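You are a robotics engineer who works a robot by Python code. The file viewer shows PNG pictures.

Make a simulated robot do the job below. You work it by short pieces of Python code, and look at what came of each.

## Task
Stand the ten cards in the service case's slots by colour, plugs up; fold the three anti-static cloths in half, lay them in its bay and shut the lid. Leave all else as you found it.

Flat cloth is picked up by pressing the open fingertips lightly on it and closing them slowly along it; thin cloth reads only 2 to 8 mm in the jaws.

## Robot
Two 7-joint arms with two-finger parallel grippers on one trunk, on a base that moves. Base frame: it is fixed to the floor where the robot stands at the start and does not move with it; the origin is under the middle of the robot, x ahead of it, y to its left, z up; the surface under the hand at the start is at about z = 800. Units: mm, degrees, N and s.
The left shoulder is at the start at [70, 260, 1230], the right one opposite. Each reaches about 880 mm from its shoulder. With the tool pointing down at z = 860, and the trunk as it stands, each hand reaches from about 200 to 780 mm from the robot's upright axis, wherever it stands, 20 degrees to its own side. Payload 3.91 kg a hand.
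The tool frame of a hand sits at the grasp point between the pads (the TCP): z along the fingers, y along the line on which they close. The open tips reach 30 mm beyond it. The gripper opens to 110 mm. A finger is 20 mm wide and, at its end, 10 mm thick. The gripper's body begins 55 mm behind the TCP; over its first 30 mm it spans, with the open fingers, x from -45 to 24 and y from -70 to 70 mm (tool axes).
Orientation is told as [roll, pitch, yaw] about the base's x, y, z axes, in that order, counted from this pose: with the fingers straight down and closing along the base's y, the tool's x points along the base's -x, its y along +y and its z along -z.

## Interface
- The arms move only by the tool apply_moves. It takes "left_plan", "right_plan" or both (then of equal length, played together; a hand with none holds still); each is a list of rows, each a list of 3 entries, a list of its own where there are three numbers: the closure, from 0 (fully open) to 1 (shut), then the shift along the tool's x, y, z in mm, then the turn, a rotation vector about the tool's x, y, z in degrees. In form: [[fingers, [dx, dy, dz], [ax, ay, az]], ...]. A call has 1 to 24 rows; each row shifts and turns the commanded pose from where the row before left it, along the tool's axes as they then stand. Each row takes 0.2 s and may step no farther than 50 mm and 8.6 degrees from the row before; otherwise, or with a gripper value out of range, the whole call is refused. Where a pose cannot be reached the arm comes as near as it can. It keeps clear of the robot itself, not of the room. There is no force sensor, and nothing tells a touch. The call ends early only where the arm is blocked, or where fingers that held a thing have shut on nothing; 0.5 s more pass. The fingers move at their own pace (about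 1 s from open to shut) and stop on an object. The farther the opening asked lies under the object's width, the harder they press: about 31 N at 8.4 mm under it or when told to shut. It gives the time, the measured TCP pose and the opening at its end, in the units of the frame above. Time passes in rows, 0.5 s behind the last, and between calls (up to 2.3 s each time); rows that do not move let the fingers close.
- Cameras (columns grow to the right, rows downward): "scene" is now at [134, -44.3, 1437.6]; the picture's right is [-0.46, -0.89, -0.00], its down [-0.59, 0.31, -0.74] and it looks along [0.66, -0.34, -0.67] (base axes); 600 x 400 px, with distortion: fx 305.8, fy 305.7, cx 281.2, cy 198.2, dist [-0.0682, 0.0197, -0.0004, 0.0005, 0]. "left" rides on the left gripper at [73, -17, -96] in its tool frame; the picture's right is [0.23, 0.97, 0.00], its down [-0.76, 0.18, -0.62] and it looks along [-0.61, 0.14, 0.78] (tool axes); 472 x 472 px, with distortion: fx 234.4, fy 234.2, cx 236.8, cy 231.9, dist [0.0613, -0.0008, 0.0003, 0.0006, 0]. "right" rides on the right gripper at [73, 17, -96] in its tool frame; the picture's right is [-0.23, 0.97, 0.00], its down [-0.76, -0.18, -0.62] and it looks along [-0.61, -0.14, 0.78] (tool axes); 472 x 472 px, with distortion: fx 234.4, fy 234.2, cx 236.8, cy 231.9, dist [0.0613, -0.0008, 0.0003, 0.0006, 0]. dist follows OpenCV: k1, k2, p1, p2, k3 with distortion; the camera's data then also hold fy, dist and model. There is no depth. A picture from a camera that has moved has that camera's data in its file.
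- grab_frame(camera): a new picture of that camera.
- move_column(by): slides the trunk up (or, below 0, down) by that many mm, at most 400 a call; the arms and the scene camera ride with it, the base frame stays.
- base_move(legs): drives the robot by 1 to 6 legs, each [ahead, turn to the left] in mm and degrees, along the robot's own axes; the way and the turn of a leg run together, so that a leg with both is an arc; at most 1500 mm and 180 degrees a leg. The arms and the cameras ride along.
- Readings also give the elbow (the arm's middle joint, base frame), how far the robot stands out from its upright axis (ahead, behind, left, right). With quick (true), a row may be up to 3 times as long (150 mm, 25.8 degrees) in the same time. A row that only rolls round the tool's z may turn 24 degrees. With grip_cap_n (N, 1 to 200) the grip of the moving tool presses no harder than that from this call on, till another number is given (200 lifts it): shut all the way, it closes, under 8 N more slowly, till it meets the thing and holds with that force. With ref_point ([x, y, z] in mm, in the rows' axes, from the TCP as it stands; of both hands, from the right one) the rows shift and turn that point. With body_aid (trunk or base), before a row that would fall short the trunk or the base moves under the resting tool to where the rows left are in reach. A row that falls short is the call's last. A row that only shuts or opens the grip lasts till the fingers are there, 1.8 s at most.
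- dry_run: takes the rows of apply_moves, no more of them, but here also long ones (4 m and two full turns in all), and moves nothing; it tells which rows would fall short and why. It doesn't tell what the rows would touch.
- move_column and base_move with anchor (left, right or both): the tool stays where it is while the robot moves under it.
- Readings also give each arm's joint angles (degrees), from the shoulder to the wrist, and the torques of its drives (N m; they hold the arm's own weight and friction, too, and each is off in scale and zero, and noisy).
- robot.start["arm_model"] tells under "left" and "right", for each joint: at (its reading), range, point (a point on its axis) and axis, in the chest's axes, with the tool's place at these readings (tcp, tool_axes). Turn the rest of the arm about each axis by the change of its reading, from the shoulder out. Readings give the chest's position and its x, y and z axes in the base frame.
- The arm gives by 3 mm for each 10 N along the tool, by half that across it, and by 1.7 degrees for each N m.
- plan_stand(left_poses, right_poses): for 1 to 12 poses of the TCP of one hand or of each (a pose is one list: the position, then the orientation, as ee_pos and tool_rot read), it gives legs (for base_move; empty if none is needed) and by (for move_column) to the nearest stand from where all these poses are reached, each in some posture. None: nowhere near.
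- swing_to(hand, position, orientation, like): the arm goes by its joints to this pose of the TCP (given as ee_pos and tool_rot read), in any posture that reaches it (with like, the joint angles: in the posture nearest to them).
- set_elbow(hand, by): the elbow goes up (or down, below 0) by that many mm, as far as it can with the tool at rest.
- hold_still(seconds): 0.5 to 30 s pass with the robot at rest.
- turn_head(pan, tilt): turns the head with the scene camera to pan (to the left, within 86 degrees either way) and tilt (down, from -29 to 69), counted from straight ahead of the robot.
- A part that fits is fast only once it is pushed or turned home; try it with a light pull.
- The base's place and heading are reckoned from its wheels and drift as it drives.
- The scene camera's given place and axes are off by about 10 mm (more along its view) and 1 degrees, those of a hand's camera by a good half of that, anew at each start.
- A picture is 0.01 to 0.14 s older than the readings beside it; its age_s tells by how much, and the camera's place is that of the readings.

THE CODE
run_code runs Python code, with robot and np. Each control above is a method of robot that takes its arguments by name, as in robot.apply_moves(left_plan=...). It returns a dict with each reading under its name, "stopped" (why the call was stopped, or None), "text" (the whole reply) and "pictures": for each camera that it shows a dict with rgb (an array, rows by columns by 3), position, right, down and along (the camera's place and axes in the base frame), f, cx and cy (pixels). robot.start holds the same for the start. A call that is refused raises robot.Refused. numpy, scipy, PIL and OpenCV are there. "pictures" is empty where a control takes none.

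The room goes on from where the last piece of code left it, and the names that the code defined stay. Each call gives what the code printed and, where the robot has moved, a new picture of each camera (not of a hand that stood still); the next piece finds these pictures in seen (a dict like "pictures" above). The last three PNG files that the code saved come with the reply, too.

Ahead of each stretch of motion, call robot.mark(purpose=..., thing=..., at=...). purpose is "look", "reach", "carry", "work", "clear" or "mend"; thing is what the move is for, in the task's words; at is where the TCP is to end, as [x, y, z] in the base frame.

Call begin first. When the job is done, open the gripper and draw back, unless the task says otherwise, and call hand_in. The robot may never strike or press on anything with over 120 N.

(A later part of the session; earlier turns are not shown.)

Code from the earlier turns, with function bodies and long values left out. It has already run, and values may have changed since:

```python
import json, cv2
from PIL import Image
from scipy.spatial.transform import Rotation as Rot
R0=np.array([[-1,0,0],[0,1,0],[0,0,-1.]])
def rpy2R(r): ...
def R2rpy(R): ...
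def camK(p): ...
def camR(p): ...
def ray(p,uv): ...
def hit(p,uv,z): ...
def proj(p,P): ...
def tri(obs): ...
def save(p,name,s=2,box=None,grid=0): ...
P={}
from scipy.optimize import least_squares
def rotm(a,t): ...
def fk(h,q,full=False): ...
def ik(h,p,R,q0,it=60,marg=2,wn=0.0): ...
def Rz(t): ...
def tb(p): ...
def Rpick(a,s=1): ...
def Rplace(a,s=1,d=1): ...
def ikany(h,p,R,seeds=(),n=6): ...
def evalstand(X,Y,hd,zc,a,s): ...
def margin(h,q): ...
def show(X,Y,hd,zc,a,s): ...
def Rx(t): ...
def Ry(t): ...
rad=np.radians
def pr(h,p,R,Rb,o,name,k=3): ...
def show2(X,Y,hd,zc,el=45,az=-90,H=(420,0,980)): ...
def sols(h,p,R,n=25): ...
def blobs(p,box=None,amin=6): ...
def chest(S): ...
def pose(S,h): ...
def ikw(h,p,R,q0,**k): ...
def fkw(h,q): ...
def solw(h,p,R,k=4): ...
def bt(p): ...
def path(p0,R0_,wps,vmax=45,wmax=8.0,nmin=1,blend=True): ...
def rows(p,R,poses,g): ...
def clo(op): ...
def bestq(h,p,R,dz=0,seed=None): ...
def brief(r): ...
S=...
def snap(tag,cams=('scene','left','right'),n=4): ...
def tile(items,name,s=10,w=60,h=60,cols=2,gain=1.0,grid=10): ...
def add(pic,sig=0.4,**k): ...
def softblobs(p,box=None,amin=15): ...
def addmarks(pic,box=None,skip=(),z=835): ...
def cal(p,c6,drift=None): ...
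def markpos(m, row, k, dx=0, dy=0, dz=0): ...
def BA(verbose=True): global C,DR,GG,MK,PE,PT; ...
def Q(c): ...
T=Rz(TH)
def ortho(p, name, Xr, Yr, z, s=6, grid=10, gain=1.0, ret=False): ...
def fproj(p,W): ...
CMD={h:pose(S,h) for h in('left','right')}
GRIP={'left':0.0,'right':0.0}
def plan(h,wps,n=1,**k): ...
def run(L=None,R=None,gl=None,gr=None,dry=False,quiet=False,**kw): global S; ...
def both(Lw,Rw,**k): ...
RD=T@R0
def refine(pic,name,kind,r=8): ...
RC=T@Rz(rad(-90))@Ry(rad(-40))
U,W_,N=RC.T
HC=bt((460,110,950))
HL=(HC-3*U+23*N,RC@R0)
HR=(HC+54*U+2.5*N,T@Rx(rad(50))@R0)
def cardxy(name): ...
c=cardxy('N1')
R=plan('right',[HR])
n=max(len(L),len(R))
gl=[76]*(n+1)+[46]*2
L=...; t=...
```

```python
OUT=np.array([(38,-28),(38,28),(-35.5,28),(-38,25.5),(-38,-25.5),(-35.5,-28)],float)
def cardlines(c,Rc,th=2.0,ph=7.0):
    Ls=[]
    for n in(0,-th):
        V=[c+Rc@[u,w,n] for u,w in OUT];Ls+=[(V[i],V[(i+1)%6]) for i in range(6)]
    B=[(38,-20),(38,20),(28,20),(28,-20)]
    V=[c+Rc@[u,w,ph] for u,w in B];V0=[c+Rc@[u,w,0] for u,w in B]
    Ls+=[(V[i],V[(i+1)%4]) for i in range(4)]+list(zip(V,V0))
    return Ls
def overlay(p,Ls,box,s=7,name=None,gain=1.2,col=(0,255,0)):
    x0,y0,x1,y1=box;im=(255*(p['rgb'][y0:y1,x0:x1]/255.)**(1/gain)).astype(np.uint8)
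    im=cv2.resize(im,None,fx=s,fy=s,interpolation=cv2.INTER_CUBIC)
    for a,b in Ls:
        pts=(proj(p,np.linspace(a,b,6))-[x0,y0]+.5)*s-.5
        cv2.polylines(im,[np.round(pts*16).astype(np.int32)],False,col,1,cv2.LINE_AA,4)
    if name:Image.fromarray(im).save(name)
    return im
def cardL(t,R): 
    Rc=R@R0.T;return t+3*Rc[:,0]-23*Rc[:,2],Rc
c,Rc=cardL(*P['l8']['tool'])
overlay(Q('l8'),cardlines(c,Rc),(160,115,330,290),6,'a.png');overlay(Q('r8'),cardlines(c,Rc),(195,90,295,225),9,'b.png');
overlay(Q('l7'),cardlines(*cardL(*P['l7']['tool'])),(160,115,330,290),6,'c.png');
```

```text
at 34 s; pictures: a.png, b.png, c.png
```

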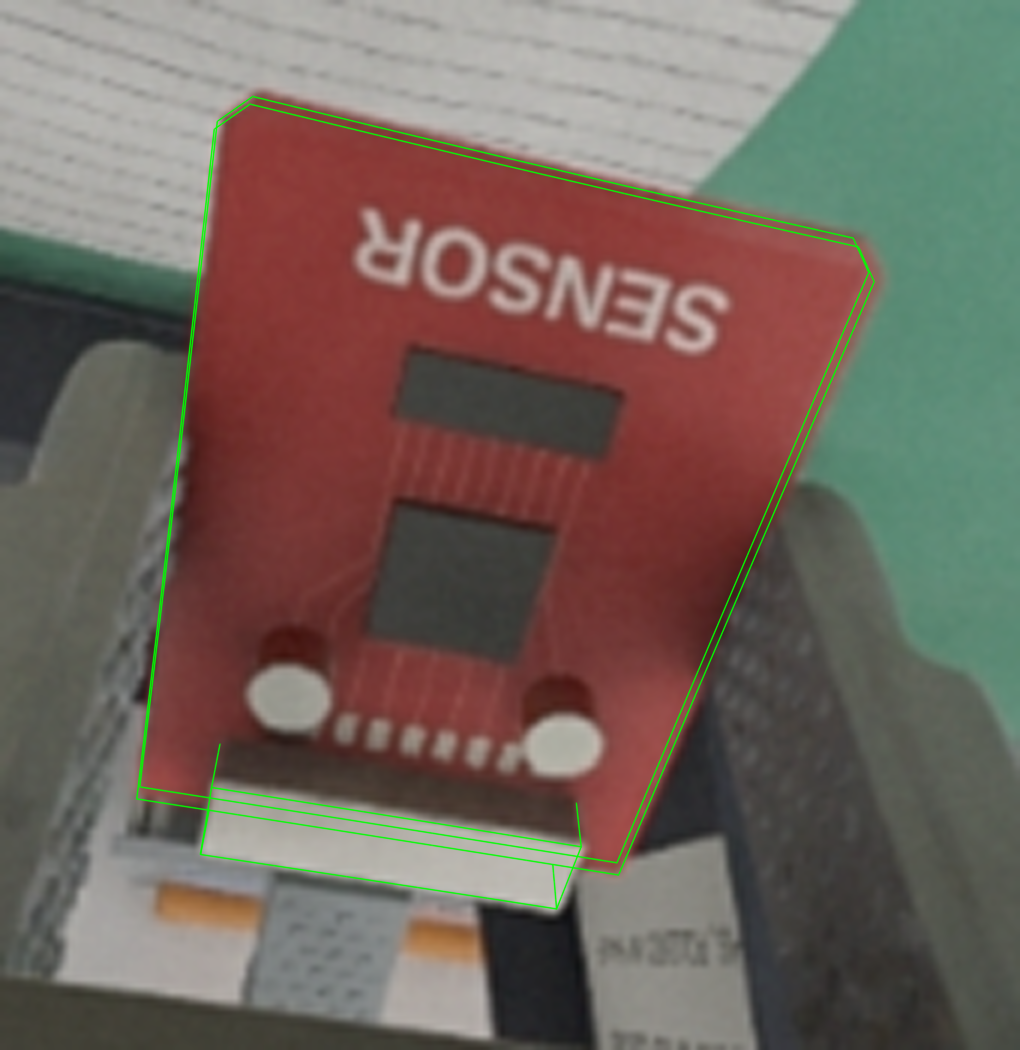

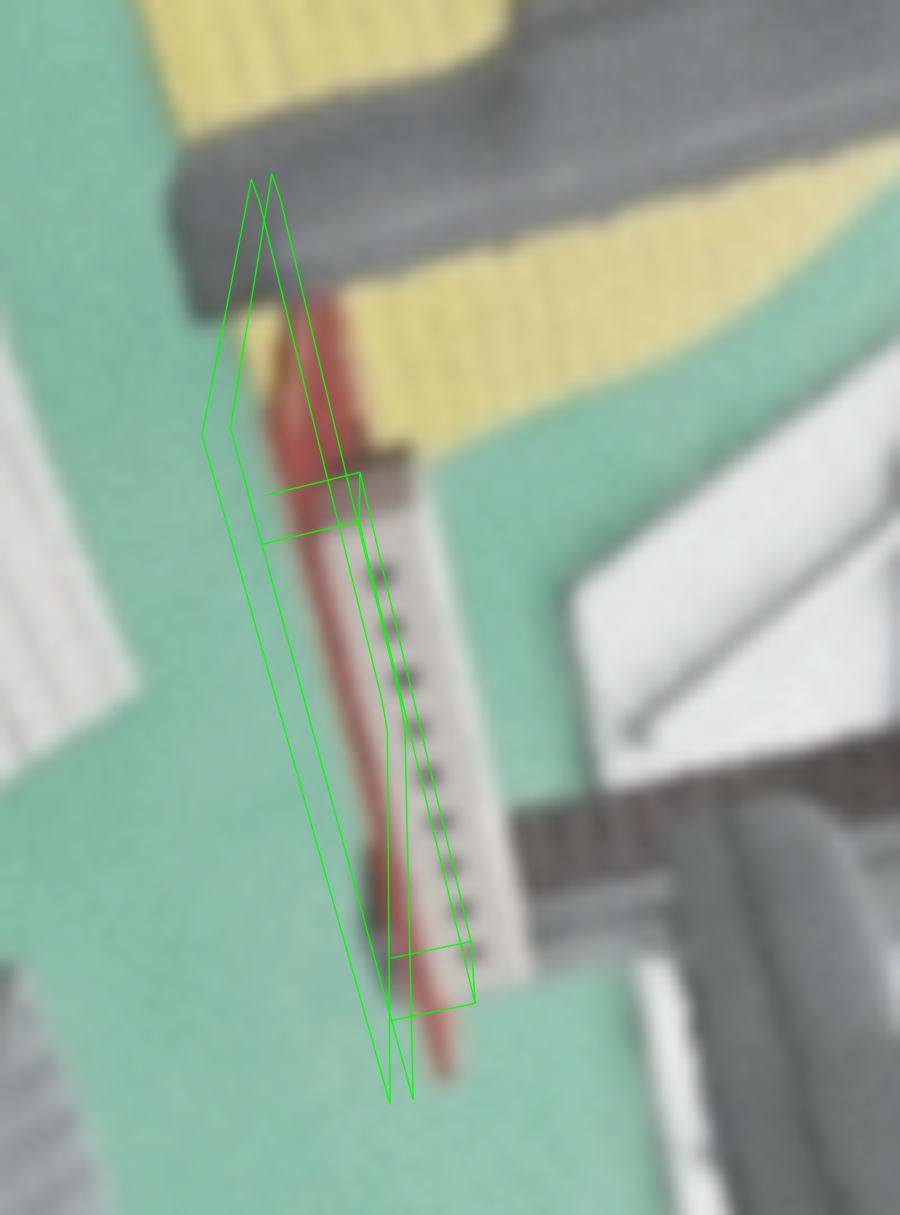

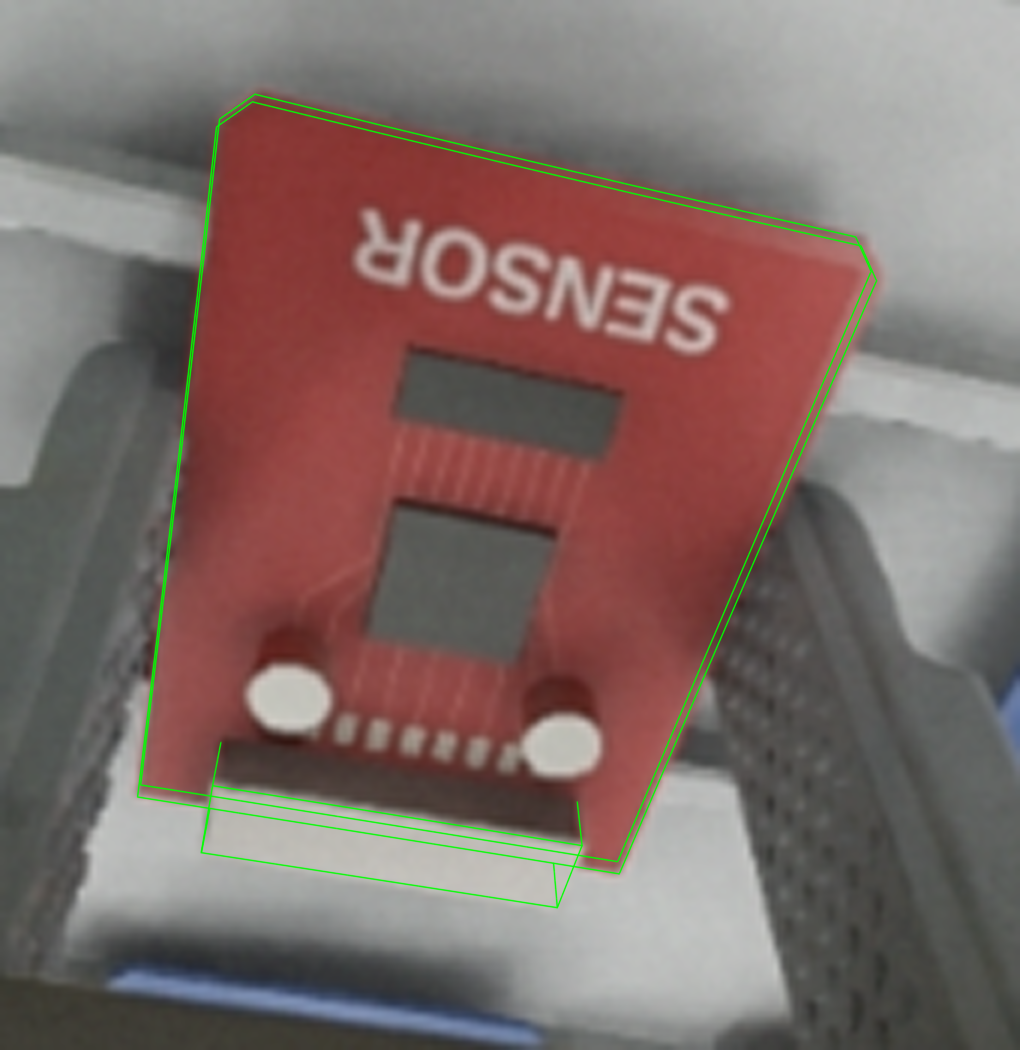

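```python
c,Rc=cardL(*P['l8']['tool']);q=Q('r8')
pts=np.array([(38,-28,-1),(38,28,-1),(38,-20,8),(38,20,8),(28,-20,8)]);uv=np.array([(225.6,137.3),(244.2,209.5),(242.8,145.0),(254.0,198.4),(240.8,138.8)])
s=least_squares(lambda d:(proj(q,c+(pts+d)@Rc.T)-uv).ravel(),np.zeros(3));print(s.x,s.fun)
s=least_squares(lambda d:(proj(q,c+(pts+[0,*d])@Rc.T)-uv).ravel(),np.zeros(2));print(s.x,s.fun)
t,R=P['r8']['tool'];print('card in right tool',R.T@(c-t))
tl,Rl=P['l8']['tool']
Ls=[]
for y in(-27.4,27.4):
    V=[tl+Rl@[x,y,z] for x,z in((10,-30),(10,30),(-10,30),(-10,-30))];Ls+=list(zip(V[:-1],V[1:]))
for y in(-20,20):
    V=[t+R@[x,y,z] for x,z in((10,-30),(10,30),(-10,30),(-10,-30))];Ls+=list(zip(V[:-1],V[1:]))
overlay(q,Ls,(160,60,350,280),5,'a.png');overlay(Q('l8'),Ls,(160,160,330,310),6,'b.png');overlay(Q('s8'),Ls+cardlines(c,Rc),(280,230,400,310),10,'c.png');
```

```text
[-3.8  1.2  3.8] [-0.3 -1.4  0.  -0.1 -0.6  0.3 -0.2 -0.1  1.1  1.3]
[-0.3  4.1] [-0.7 -2.   0.1  1.  -0.5 -0.   0.1  0.9  1.2  0.9]
card in right tool [ 1.3 -2.8 98.7]
at 34 s; pictures: a.png, b.png, c.png
```

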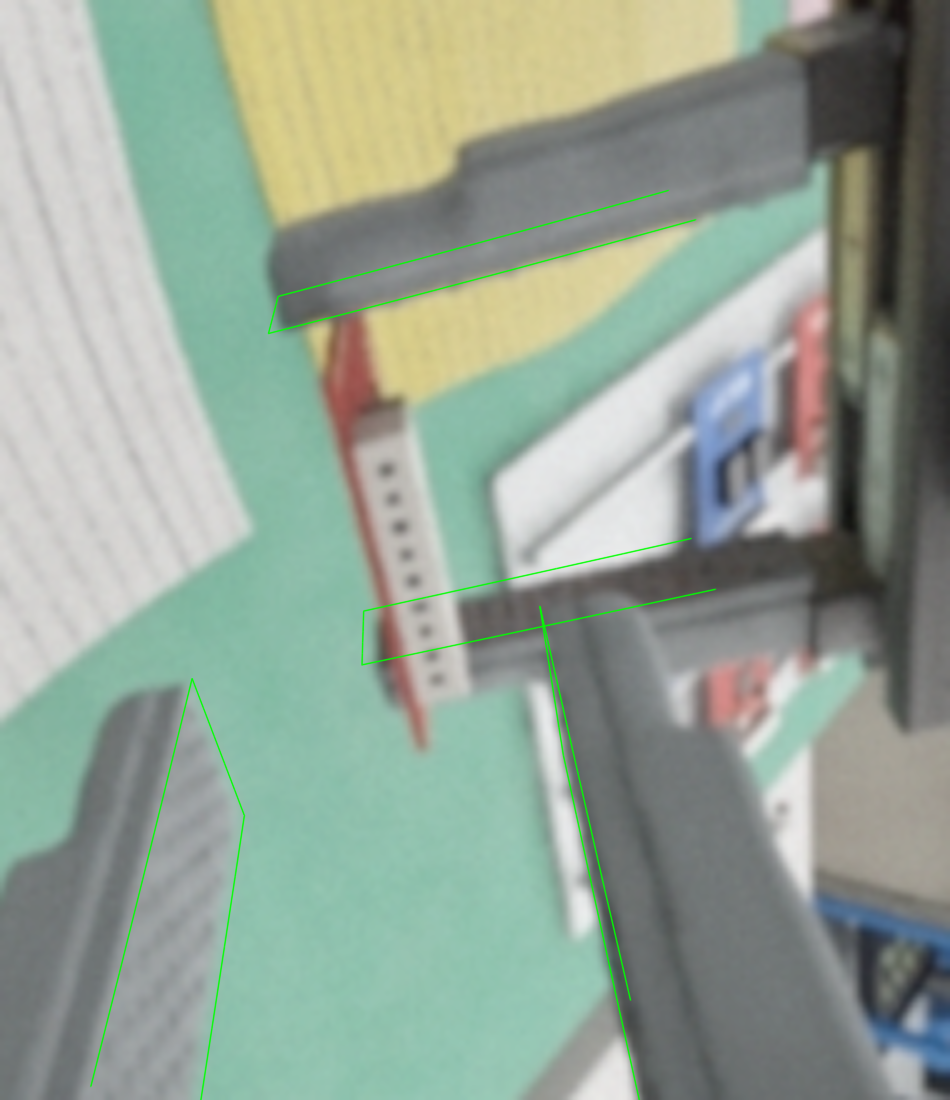

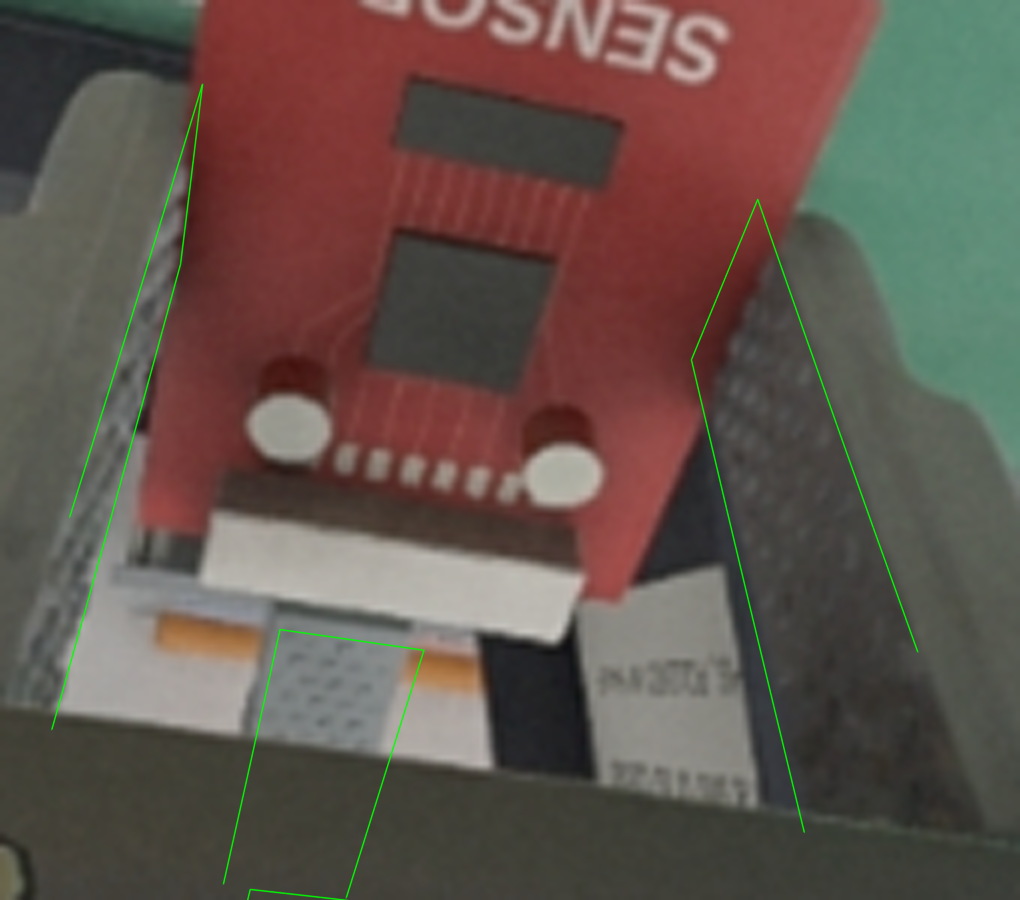

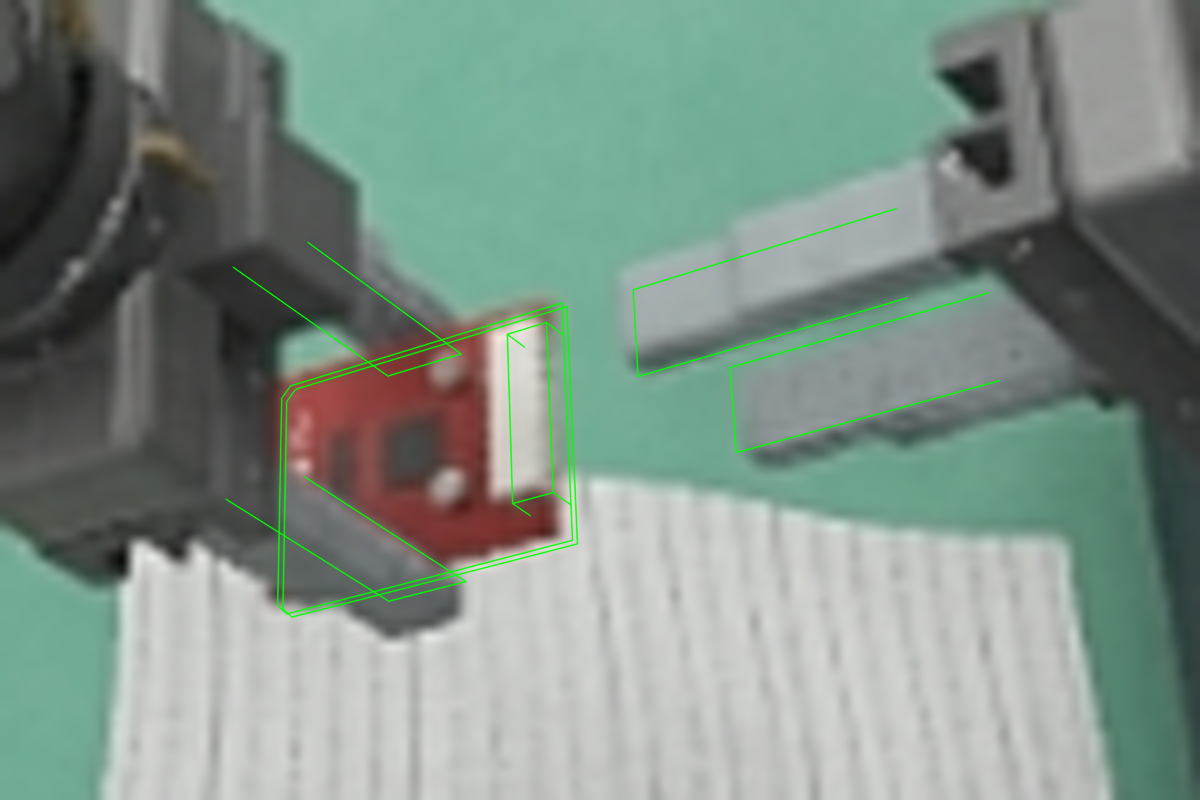

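```python
HL=(HC-3*U+(23-4.0)*N+0.5*W_,RC@R0)
L=plan('left',[(HL[0],HL[1],20)],3)
robot.mark(purpose='carry',thing='first card (red), to the right hand',at=list(L[-1][0]))
run(L);snap('9')
def cardR(t,R,d=(0,0,0)):
    Rc=np.c_[-R[:,2],-R[:,0],R[:,1]];return t+Rc@(np.array([-54,0,-3.1])+d),Rc
c,Rc=cardR(*P['r9']['tool'])
overlay(Q('r9'),cardlines(c,Rc,1.8,8),(165,110,320,270),7,'a.png');overlay(Q('l9'),cardlines(c,Rc,1.8,8),(160,115,330,290),6,'b.png');
```

```text
t 35.1 rows 4 stopped None chest z 1341.2
  left T [460.  124.4 962. ] err [-0.5 -0.1 -0.6] rerr [ 0.2 -0.2  0.2] open 54.8 q [ 63.  36. -92. 116. -39. -27.  79.]
at 35 s; pictures: scene, left, a.png, b.png
```

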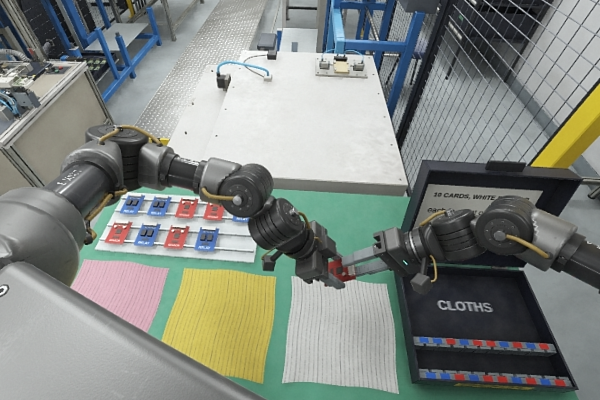

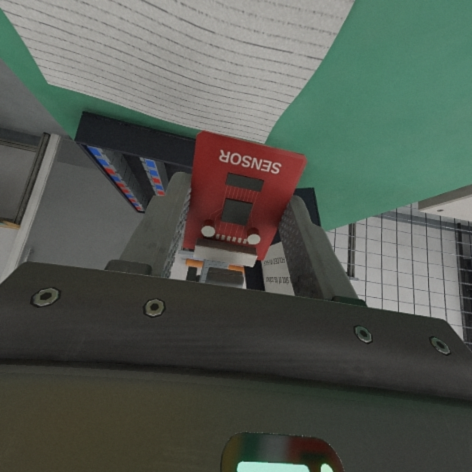

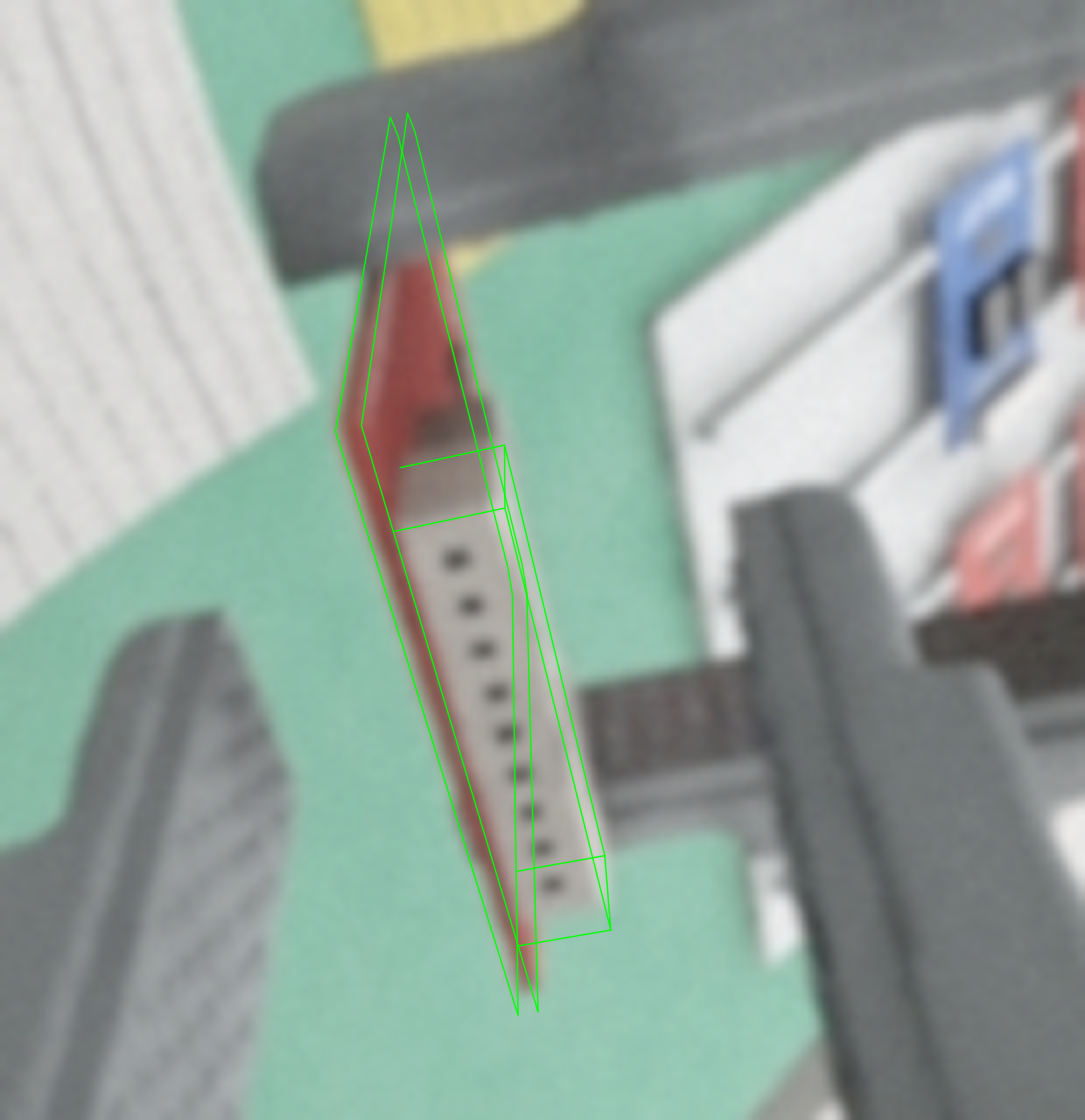

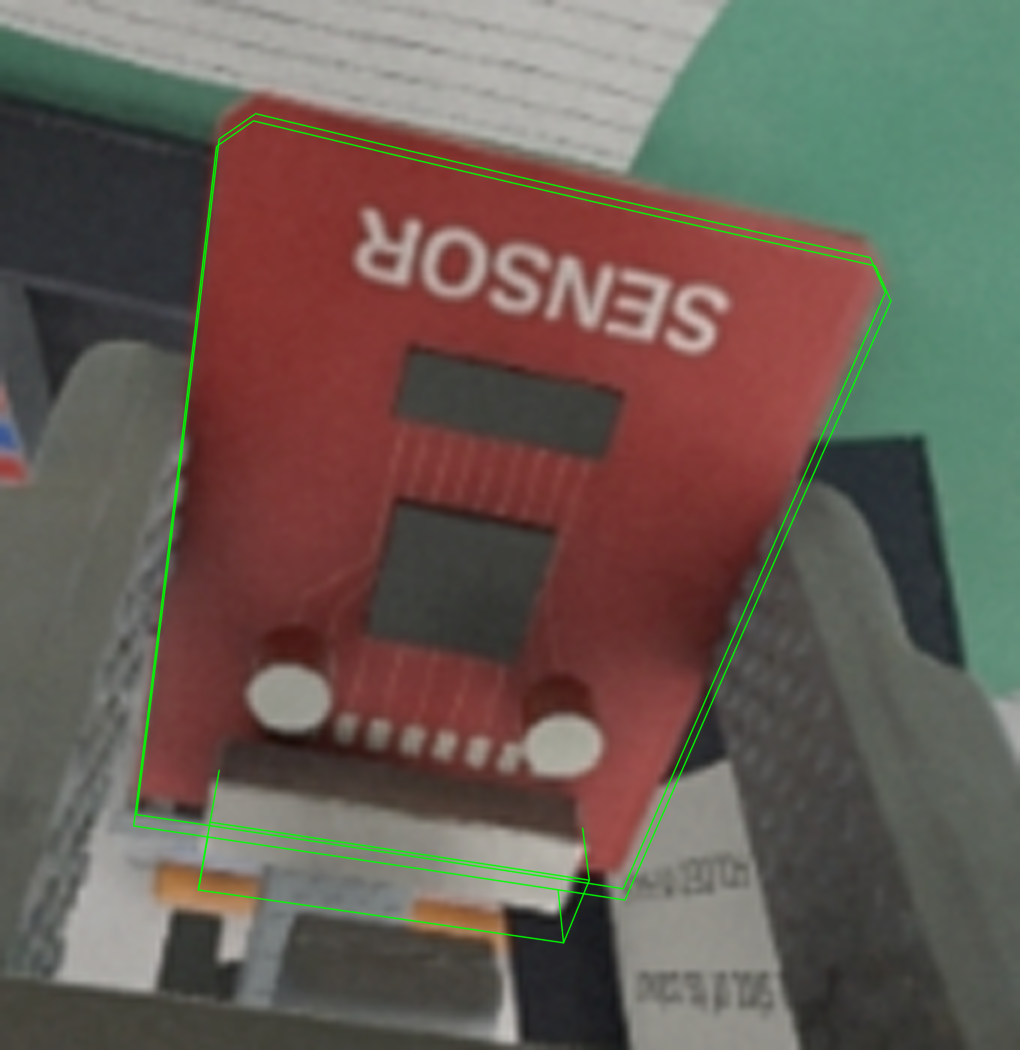

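```python
robot.mark(purpose='carry',thing='first card (red), taken over by the right hand',at=list(HR[0]))
run(None,None,None,[0,0])
print(S['right_opening'])
assert 5<S['right_opening']<12
robot.mark(purpose='clear',thing='first card (red), left hand lets go',at=list(HL[0]))
run(None,None,[76],None)
def slot(k): return tb(markpos(MK,'c',k))
s=slot(9);c=cardxy('N2')
L,R=both([(HL[0]+25*N-15*U,HL[1]),(bt([*c,880]),RD)],[(HR[0]+20*U,HR[1]),(bt([s[0]+5,s[1]+30,968]),T@Rx(rad(4))@R0),(bt([s[0],s[1]+4,943]),RD,25)])
t=run(L,R,dry=True)
if 'short' not in t:
    robot.mark(purpose='carry',thing='first card (red), to its slot',at=list(R[-1][0]))
    run(L,R);snap('10')
    c,Rc=cardR(*P['r10']['tool'])
    def slotlines(k):
        Ls=[]
        for sx in(-1,1):
            V=[markpos(MK,'c',k,sx*x,y,0) for x,y in((23,-3),(29.2,-3),(29.2,3),(23,3))];Ls+=list(zip(V[:-1],V[1:]))
        return Ls
    overlay(Q('r10'),cardlines(c,Rc,1.8,8)+slotlines(9),(175,100,295,270),8,'a.png');save(P['r10'],'b.png',8,(175,100,295,270),10)
```

```text
t 36.0 rows 2 stopped None chest z 1341.2
  right T [460.6  70.5 986.1] err [ 0.6  0.3 -0.5] rerr [-0.  -0.1 -0.1] open 8.5 q [ 70.  23. -93.  90. -44.  18. 136.]
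8.5
t 36.6 rows 1 stopped None chest z 1341.2
  left T [460.6 124.3 961.7] err [ 0.1 -0.2 -0.9] rerr [ 0.2 -0.2  0.3] open 75.8 q [ 63.  36. -92. 116. -39. -27.  79.]
dry 14 every row is in reach
t 39.9 rows 14 stopped None chest z 1340.7
  left T [597.  455.9 880.9] err [-0.5  0.3  0.9] rerr [ 0.1 -0.2  0.1] open 75.8 q [ 66.  55. -94.  93. -67. -15. 146.]
  right T [ 323.2 -356.5  942.5] err [-0.4  0.2 -0.5] rerr [ 0.1 -0.  -0.1] open 8.5 q [  85.   55. -111.   93.  -65.   -4.  107.]
at 40 s; pictures: scene, right, left, a.png, b.png
```

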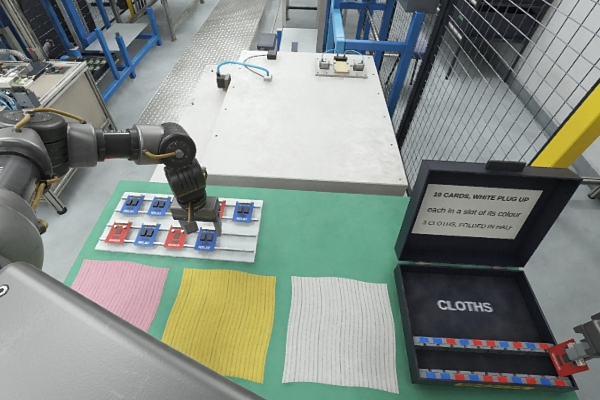

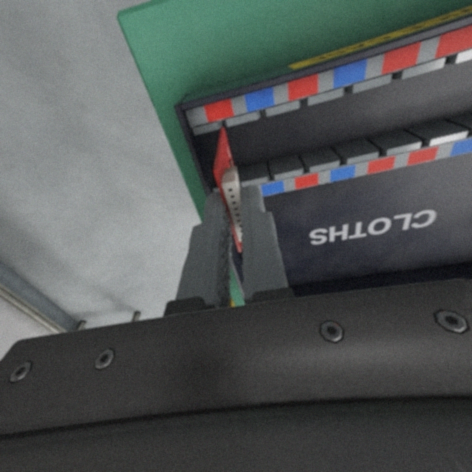

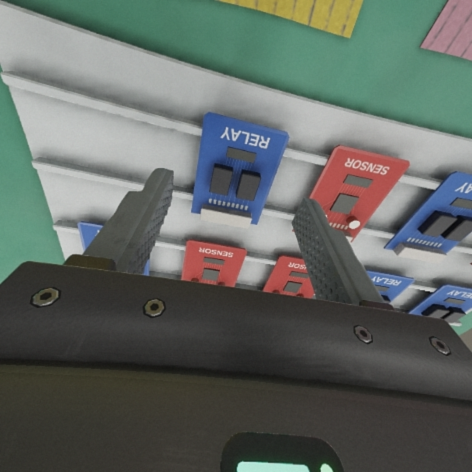

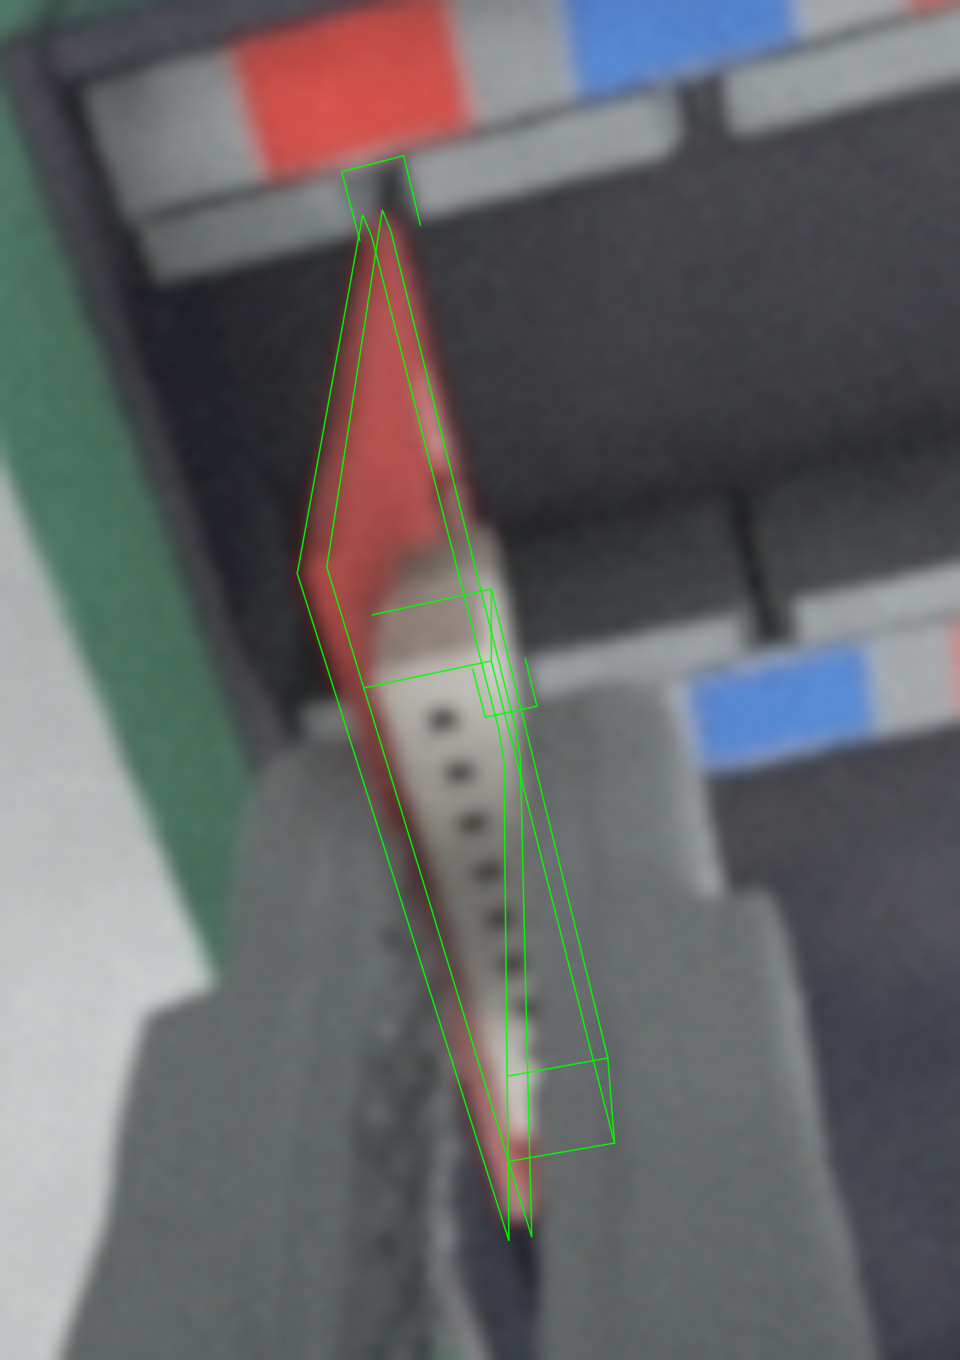

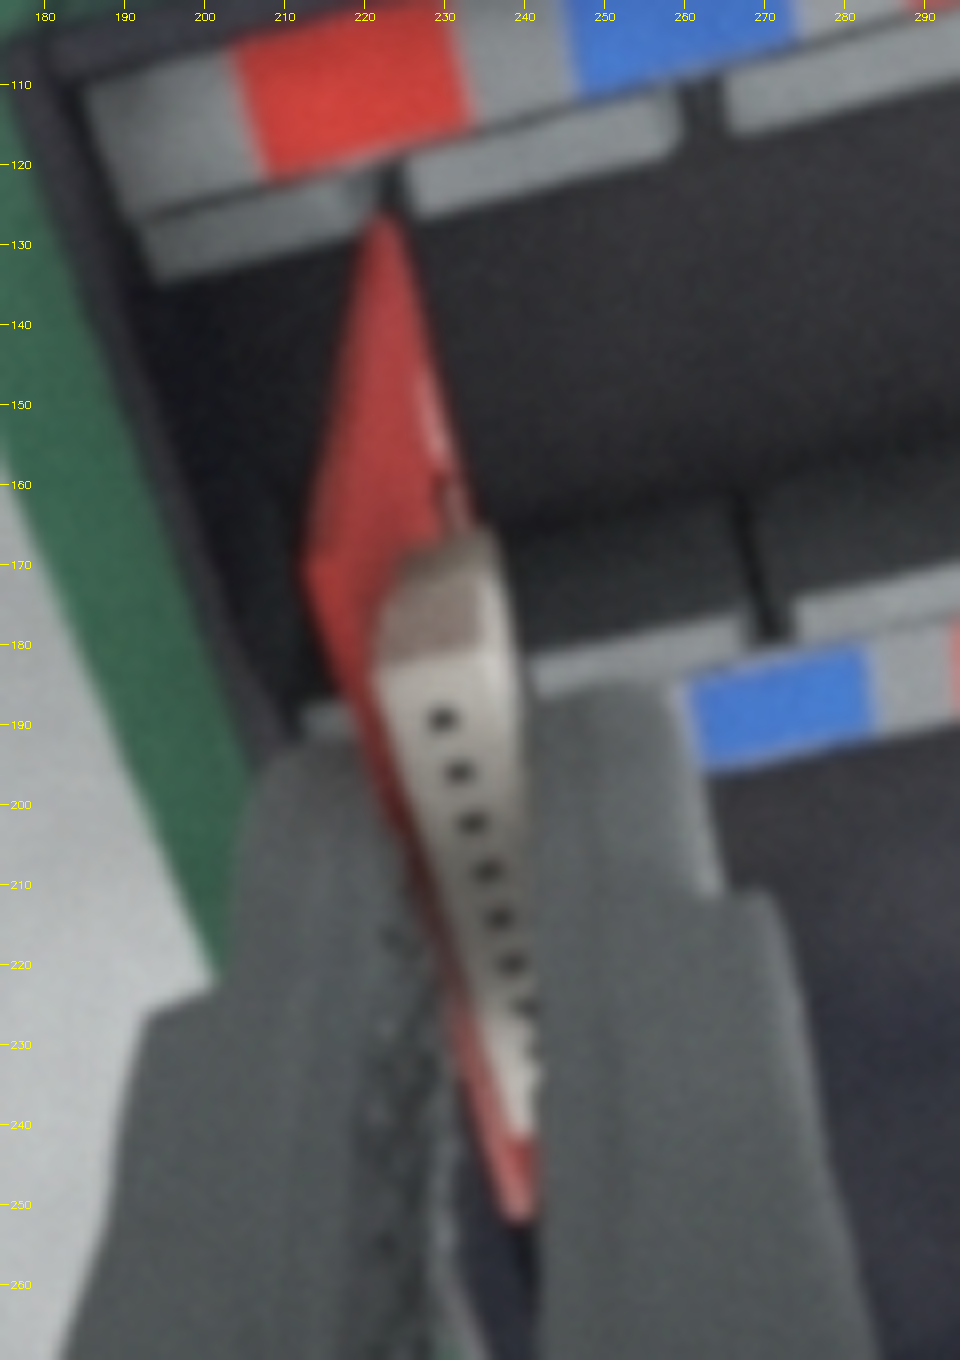

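```python
addmarks('r10',skip=('b9',),z=839);BA(False);print(tb(MK[:3]),MK[3:],C['r'])
for c in('r10','r5'):
    pass
from numpy.fft import fft2
def zmatch(a,b,Xr,Yr,zs):
    out=[]
    for z in zs:
        A=ortho(Q(a),None,Xr,Yr,z,3,ret=True)[0].mean(2);B=ortho(Q(b),None,Xr,Yr,z,3,ret=True)[0].mean(2)
        out.append(np.corrcoef(A.ravel(),B.ravel())[0,1])
    return zs[int(np.argmax(out))],round(max(out),2)
zs=np.arange(795,820,.5)
for a,b in(('r10','r5'),('r10','r4'),('r10','s4'),('r5','s4')):print(a,b,zmatch(a,b,(425,485),(-305,-220),zs))
ortho(Q('r10'),'a.png',(260,560),(-410,-130),806,4,20,1.5)
t,R=P['r10']['tool']
pts=np.array([(38,-28,-.8),(38,28,-.8),(-37.5,-26.5,-.8)]+[(38,-16+4*i,4) for i in range(6)])
uv=np.array([(212.7,171),(239.3,252),(222.7,126.2),(229.8,189.3),(231.8,196),(233.5,202.3),(235.3,208.5),(236.9,214.2),(238.5,220)])
def f(d):
    c,Rc=cardR(t,R,d[:3]);Rd=Rot.from_rotvec([0,d[3],d[4]],degrees=True).as_matrix()
    return (proj(Q('r10'),c+((pts-[38,0,0])@Rd.T+[38,0,0])@Rc.T)-uv).ravel()
s=least_squares(f,np.zeros(5));print(s.x,s.fun)
c,Rc=cardR(t,R,s.x[:3]);overlay(Q('s10'),cardlines(c,Rc,1.8,8)+slotlines(9),(530,325,600,395),12,'b.png');
```

```text
r10 ['f5', 'f7', 'f9', 'b4', 'b5', 'b7', 'f6', 'f8', 'b6', 'b8']
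[323.6 -91.  839.5] [-8.  30.  35.7] [ 0.1 -3.6  6.8  0.2 -0.3  0.1]
r10 r5 (np.float64(807.5), np.float64(0.99))
r10 r4 (np.float64(809.0), np.float64(0.93))
r10 s4 (np.float64(807.5), np.float64(0.94))
r5 s4 (np.float64(807.5), np.float64(0.93))
[-3.2  0.8 -0.4  0.6  0.6] [ 1.1 -1.1  0.  -0.6 -0.1 -0.  -0.1  0.3 -0.3  0.2 -0.2  0.3 -0.2  0.2 -0.2  0.4 -0.2  0.3]
at 40 s; pictures: a.png, b.png
```

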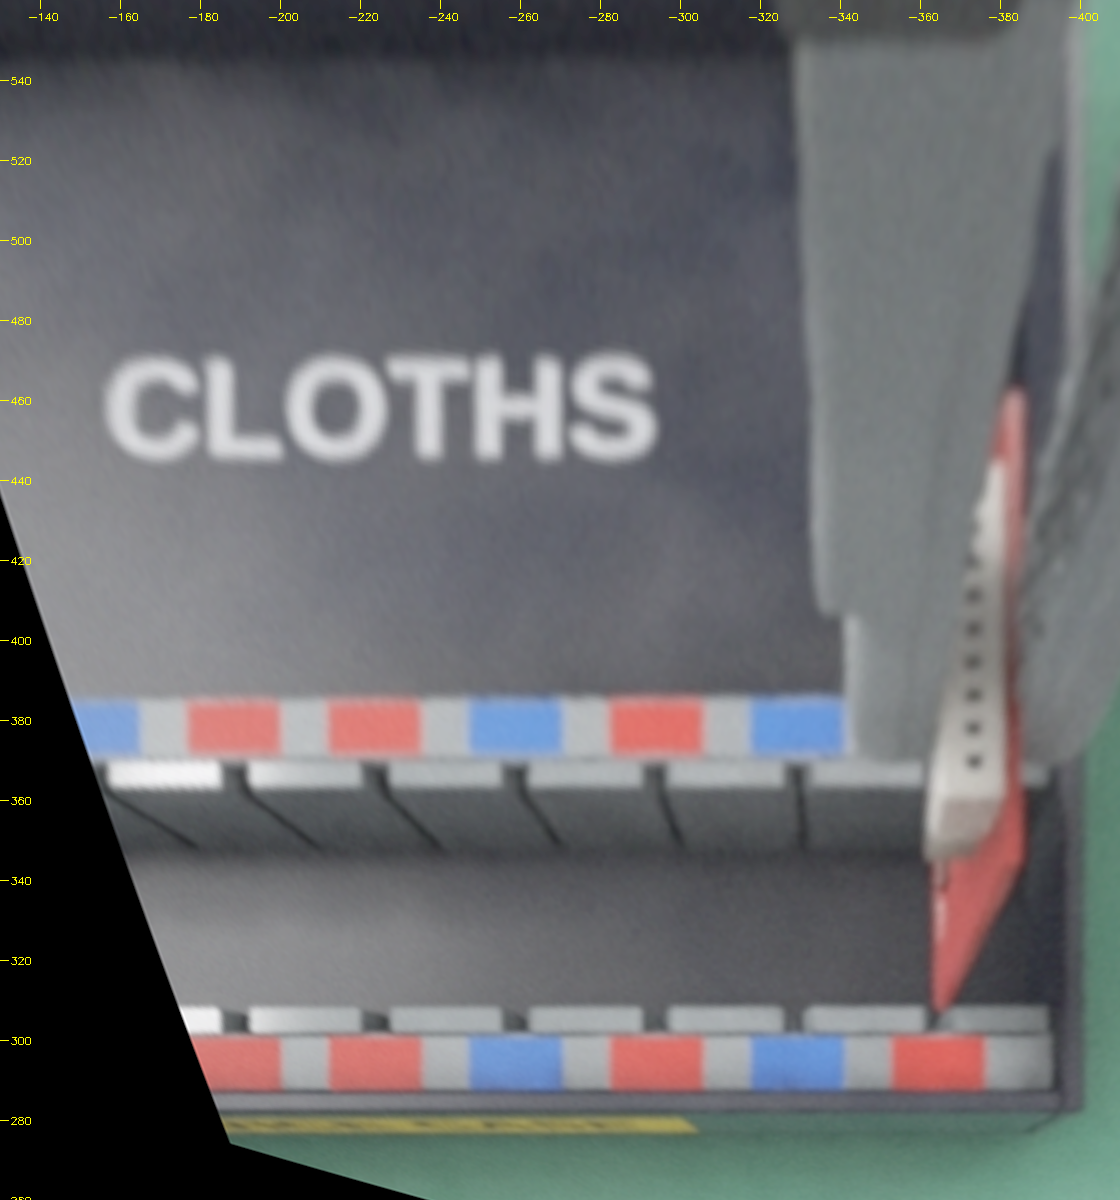

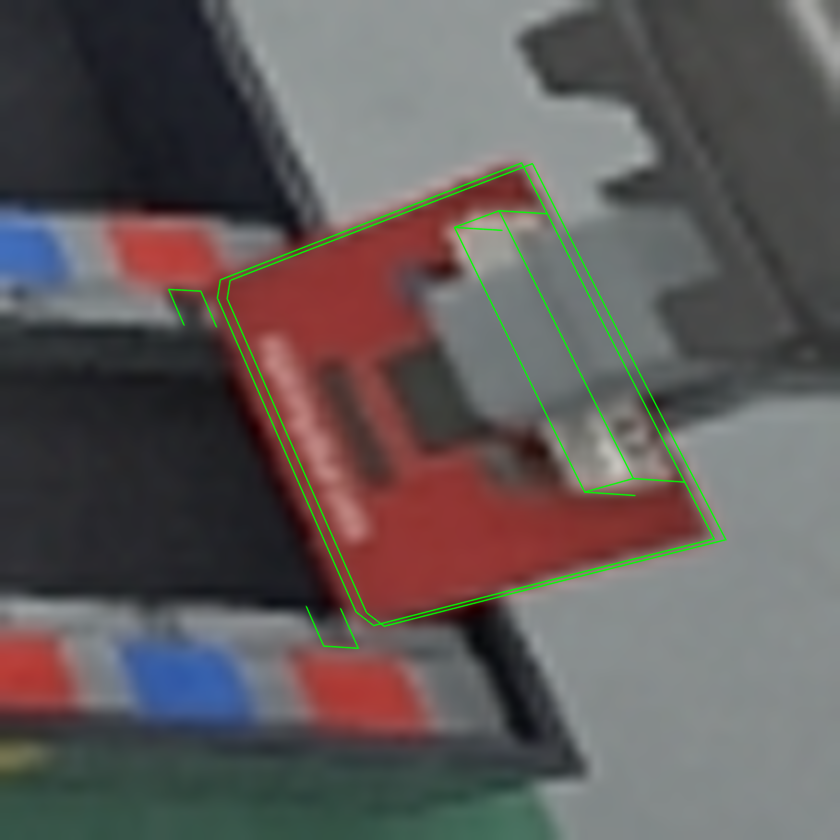

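```python
s=slot(9);c=cardxy('N2')
overlay(Q('l10'),cardlines(bt([c[0]+3,c[1],814.5]),T,1.8,8),(170,95,310,240),6,'c.png')
R=plan('right',[(bt([s[0]+.2,s[1]+3.3,936]),RD,8),(bt([s[0]+.2,s[1]+3.3,925]),RD,6)])
L=plan('left',[(bt([*c,837.5]),RD)],len(R));gl=[76]*(len(L)+1)+[46]*2
robot.mark(purpose='carry',thing='first card (red), into its slot',at=list(R[-1][0]))
run(L,R,gl);snap('11')
def cmp(a,b,box,name,s=6):
    ims=[]
    for p in(a,b):
        ims.append(overlay(p,[],box,s))
    Image.fromarray(np.hstack(ims)).save(name)
cmp(P['r10'],P['r11'],(185,105,285,265),'a.png')
```

```text
t 42.1 rows 7 stopped None chest z 1341.1
  left T [597.7 455.9 837.7] err [0.2 0.3 0.2] rerr [ 0.2 -0.2  0. ] open 54.8 q [ 63.  52. -96.  87. -61. -15. 142.]
  right T [ 323.5 -357.3  924.6] err [-0.4  0.  -0.4] rerr [ 0.1  0.3 -0.2] open 8.5 q [  83.   54. -111.   90.  -63.   -4.  106.]
at 42 s; pictures: scene, right, left, c.png, a.png
```

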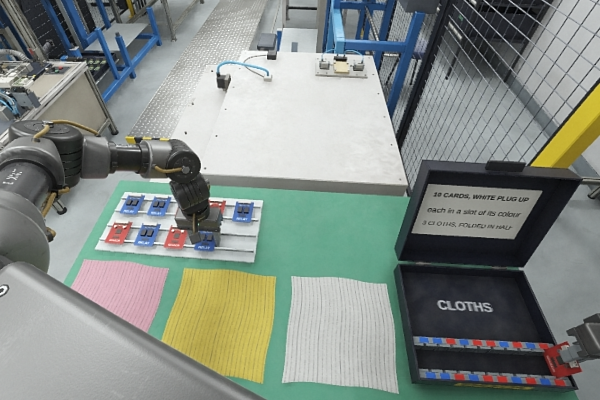

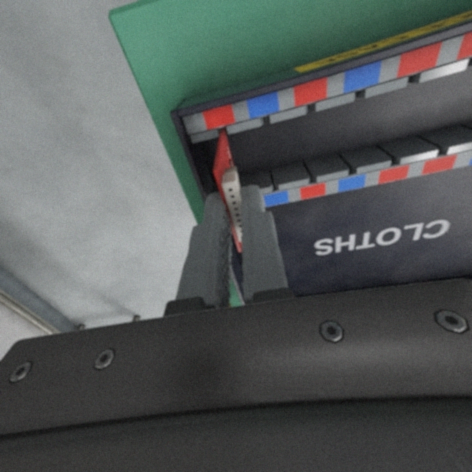

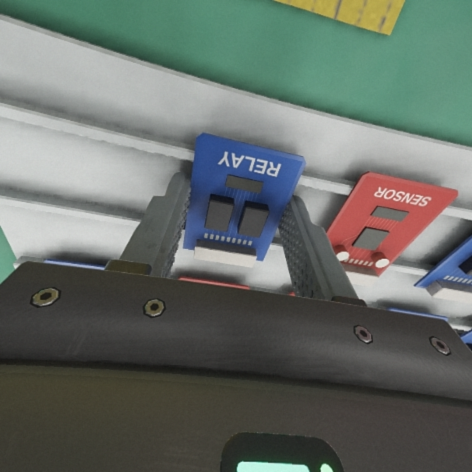

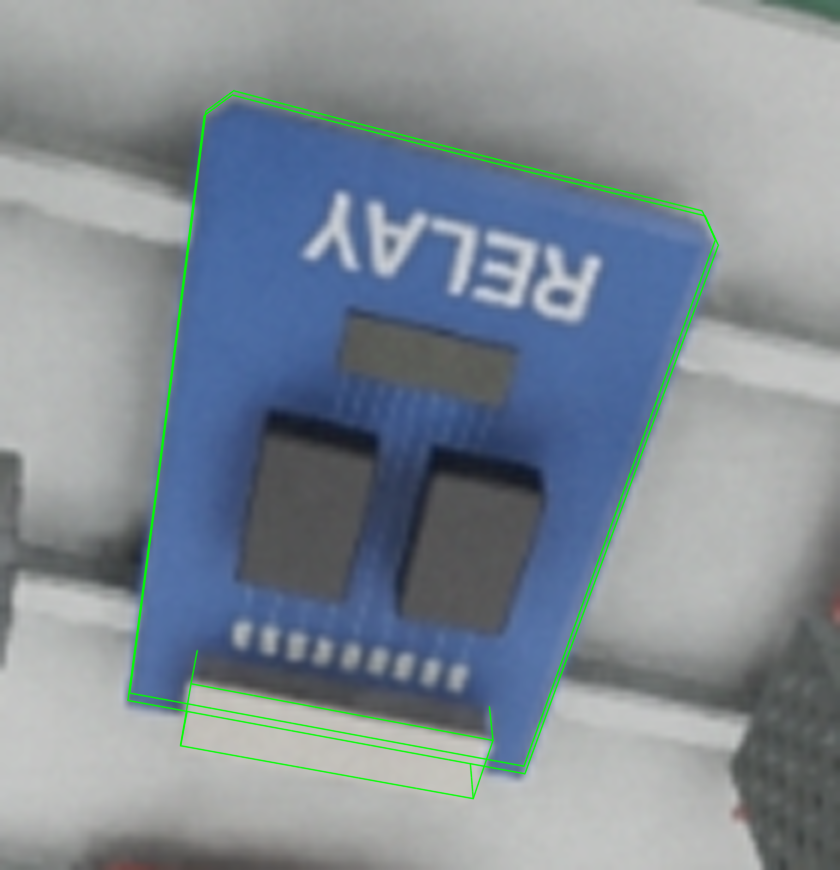

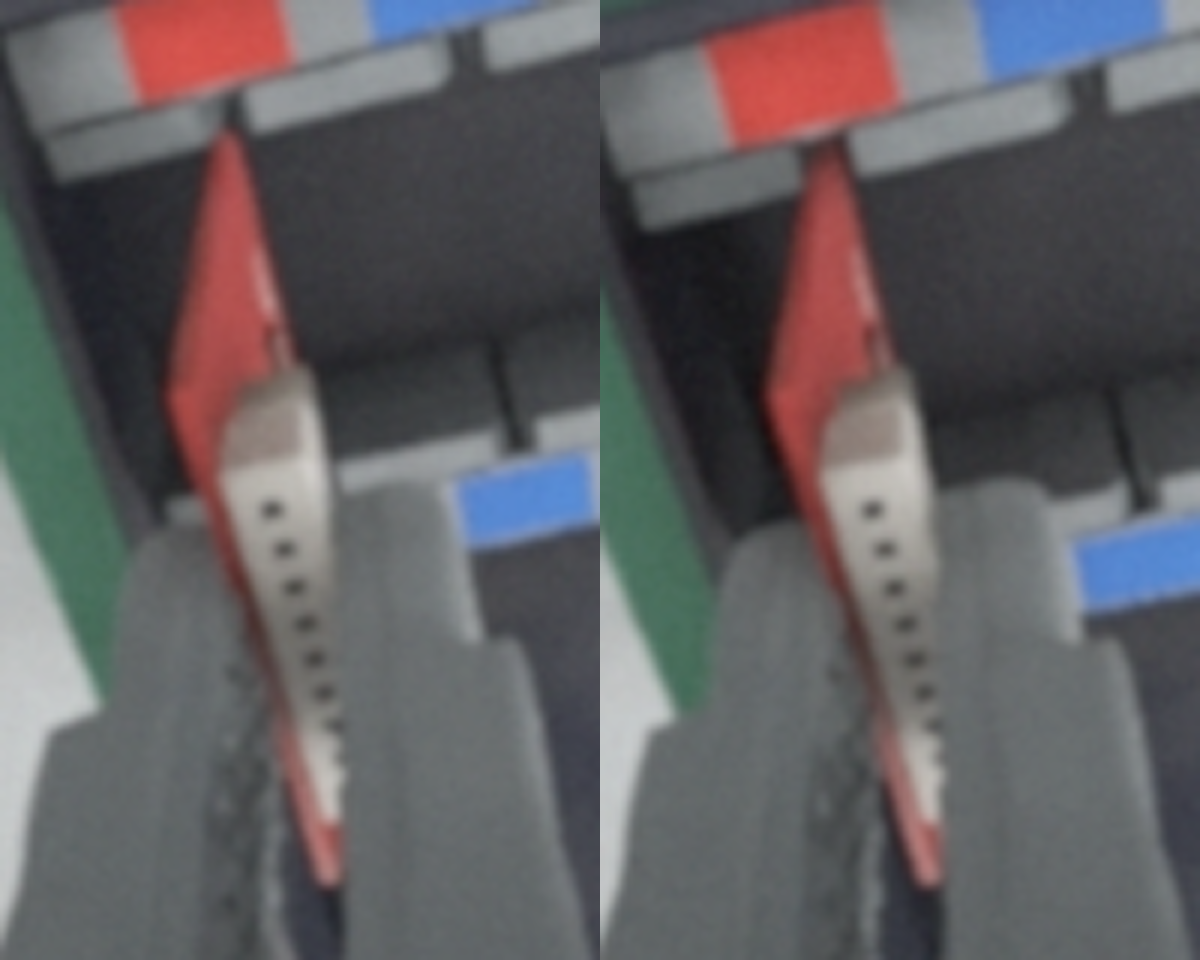

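```python
R=plan('right',[(bt([s[0]+.2,s[1]+3.3,900.8]),RD,9)])
robot.mark(purpose='carry',thing='first card (red), down to the bottom of its slot',at=list(R[-1][0]))
run(None,R);snap('12',('right','scene'));print(S['right_joint torques'])
cmp(P['r11'],P['r12'],(185,105,285,265),'a.png')
print(tb(hit(Q('r12'),[b[1] for b in softblobs(P['r12'])],839.5)))
```

```text
t 43.3 rows 4 stopped None chest z 1341.7
  right T [ 323.1 -356.4  903.1] err [-0.7  1.   2.3] rerr [ 0.   0.1 -0.2] open 8.5 q [  81.   52. -114.   88.  -59.   -4.  105.]
[16.09, -0.51, 6.78, 0.11, 1.12, -0.14, 0.13]
[[ 287.7 -240.6  839.5]
 [ 287.8 -300.5  839.5]
 [ 287.9 -360.3  839.5]
 [ 311.6 -363.8  839.5]
 [ 359.2 -240.6  839.5]
 [ 359.3 -300.4  839.5]
 [ 380.2 -368.8  839.5]
 [ 287.9 -270.5  839.5]
 [ 288.  -330.4  839.5]
 [ 359.2 -270.5  839.5]
 [ 359.1 -328.7  839.5]]
at 43 s; pictures: scene, right, a.png
```

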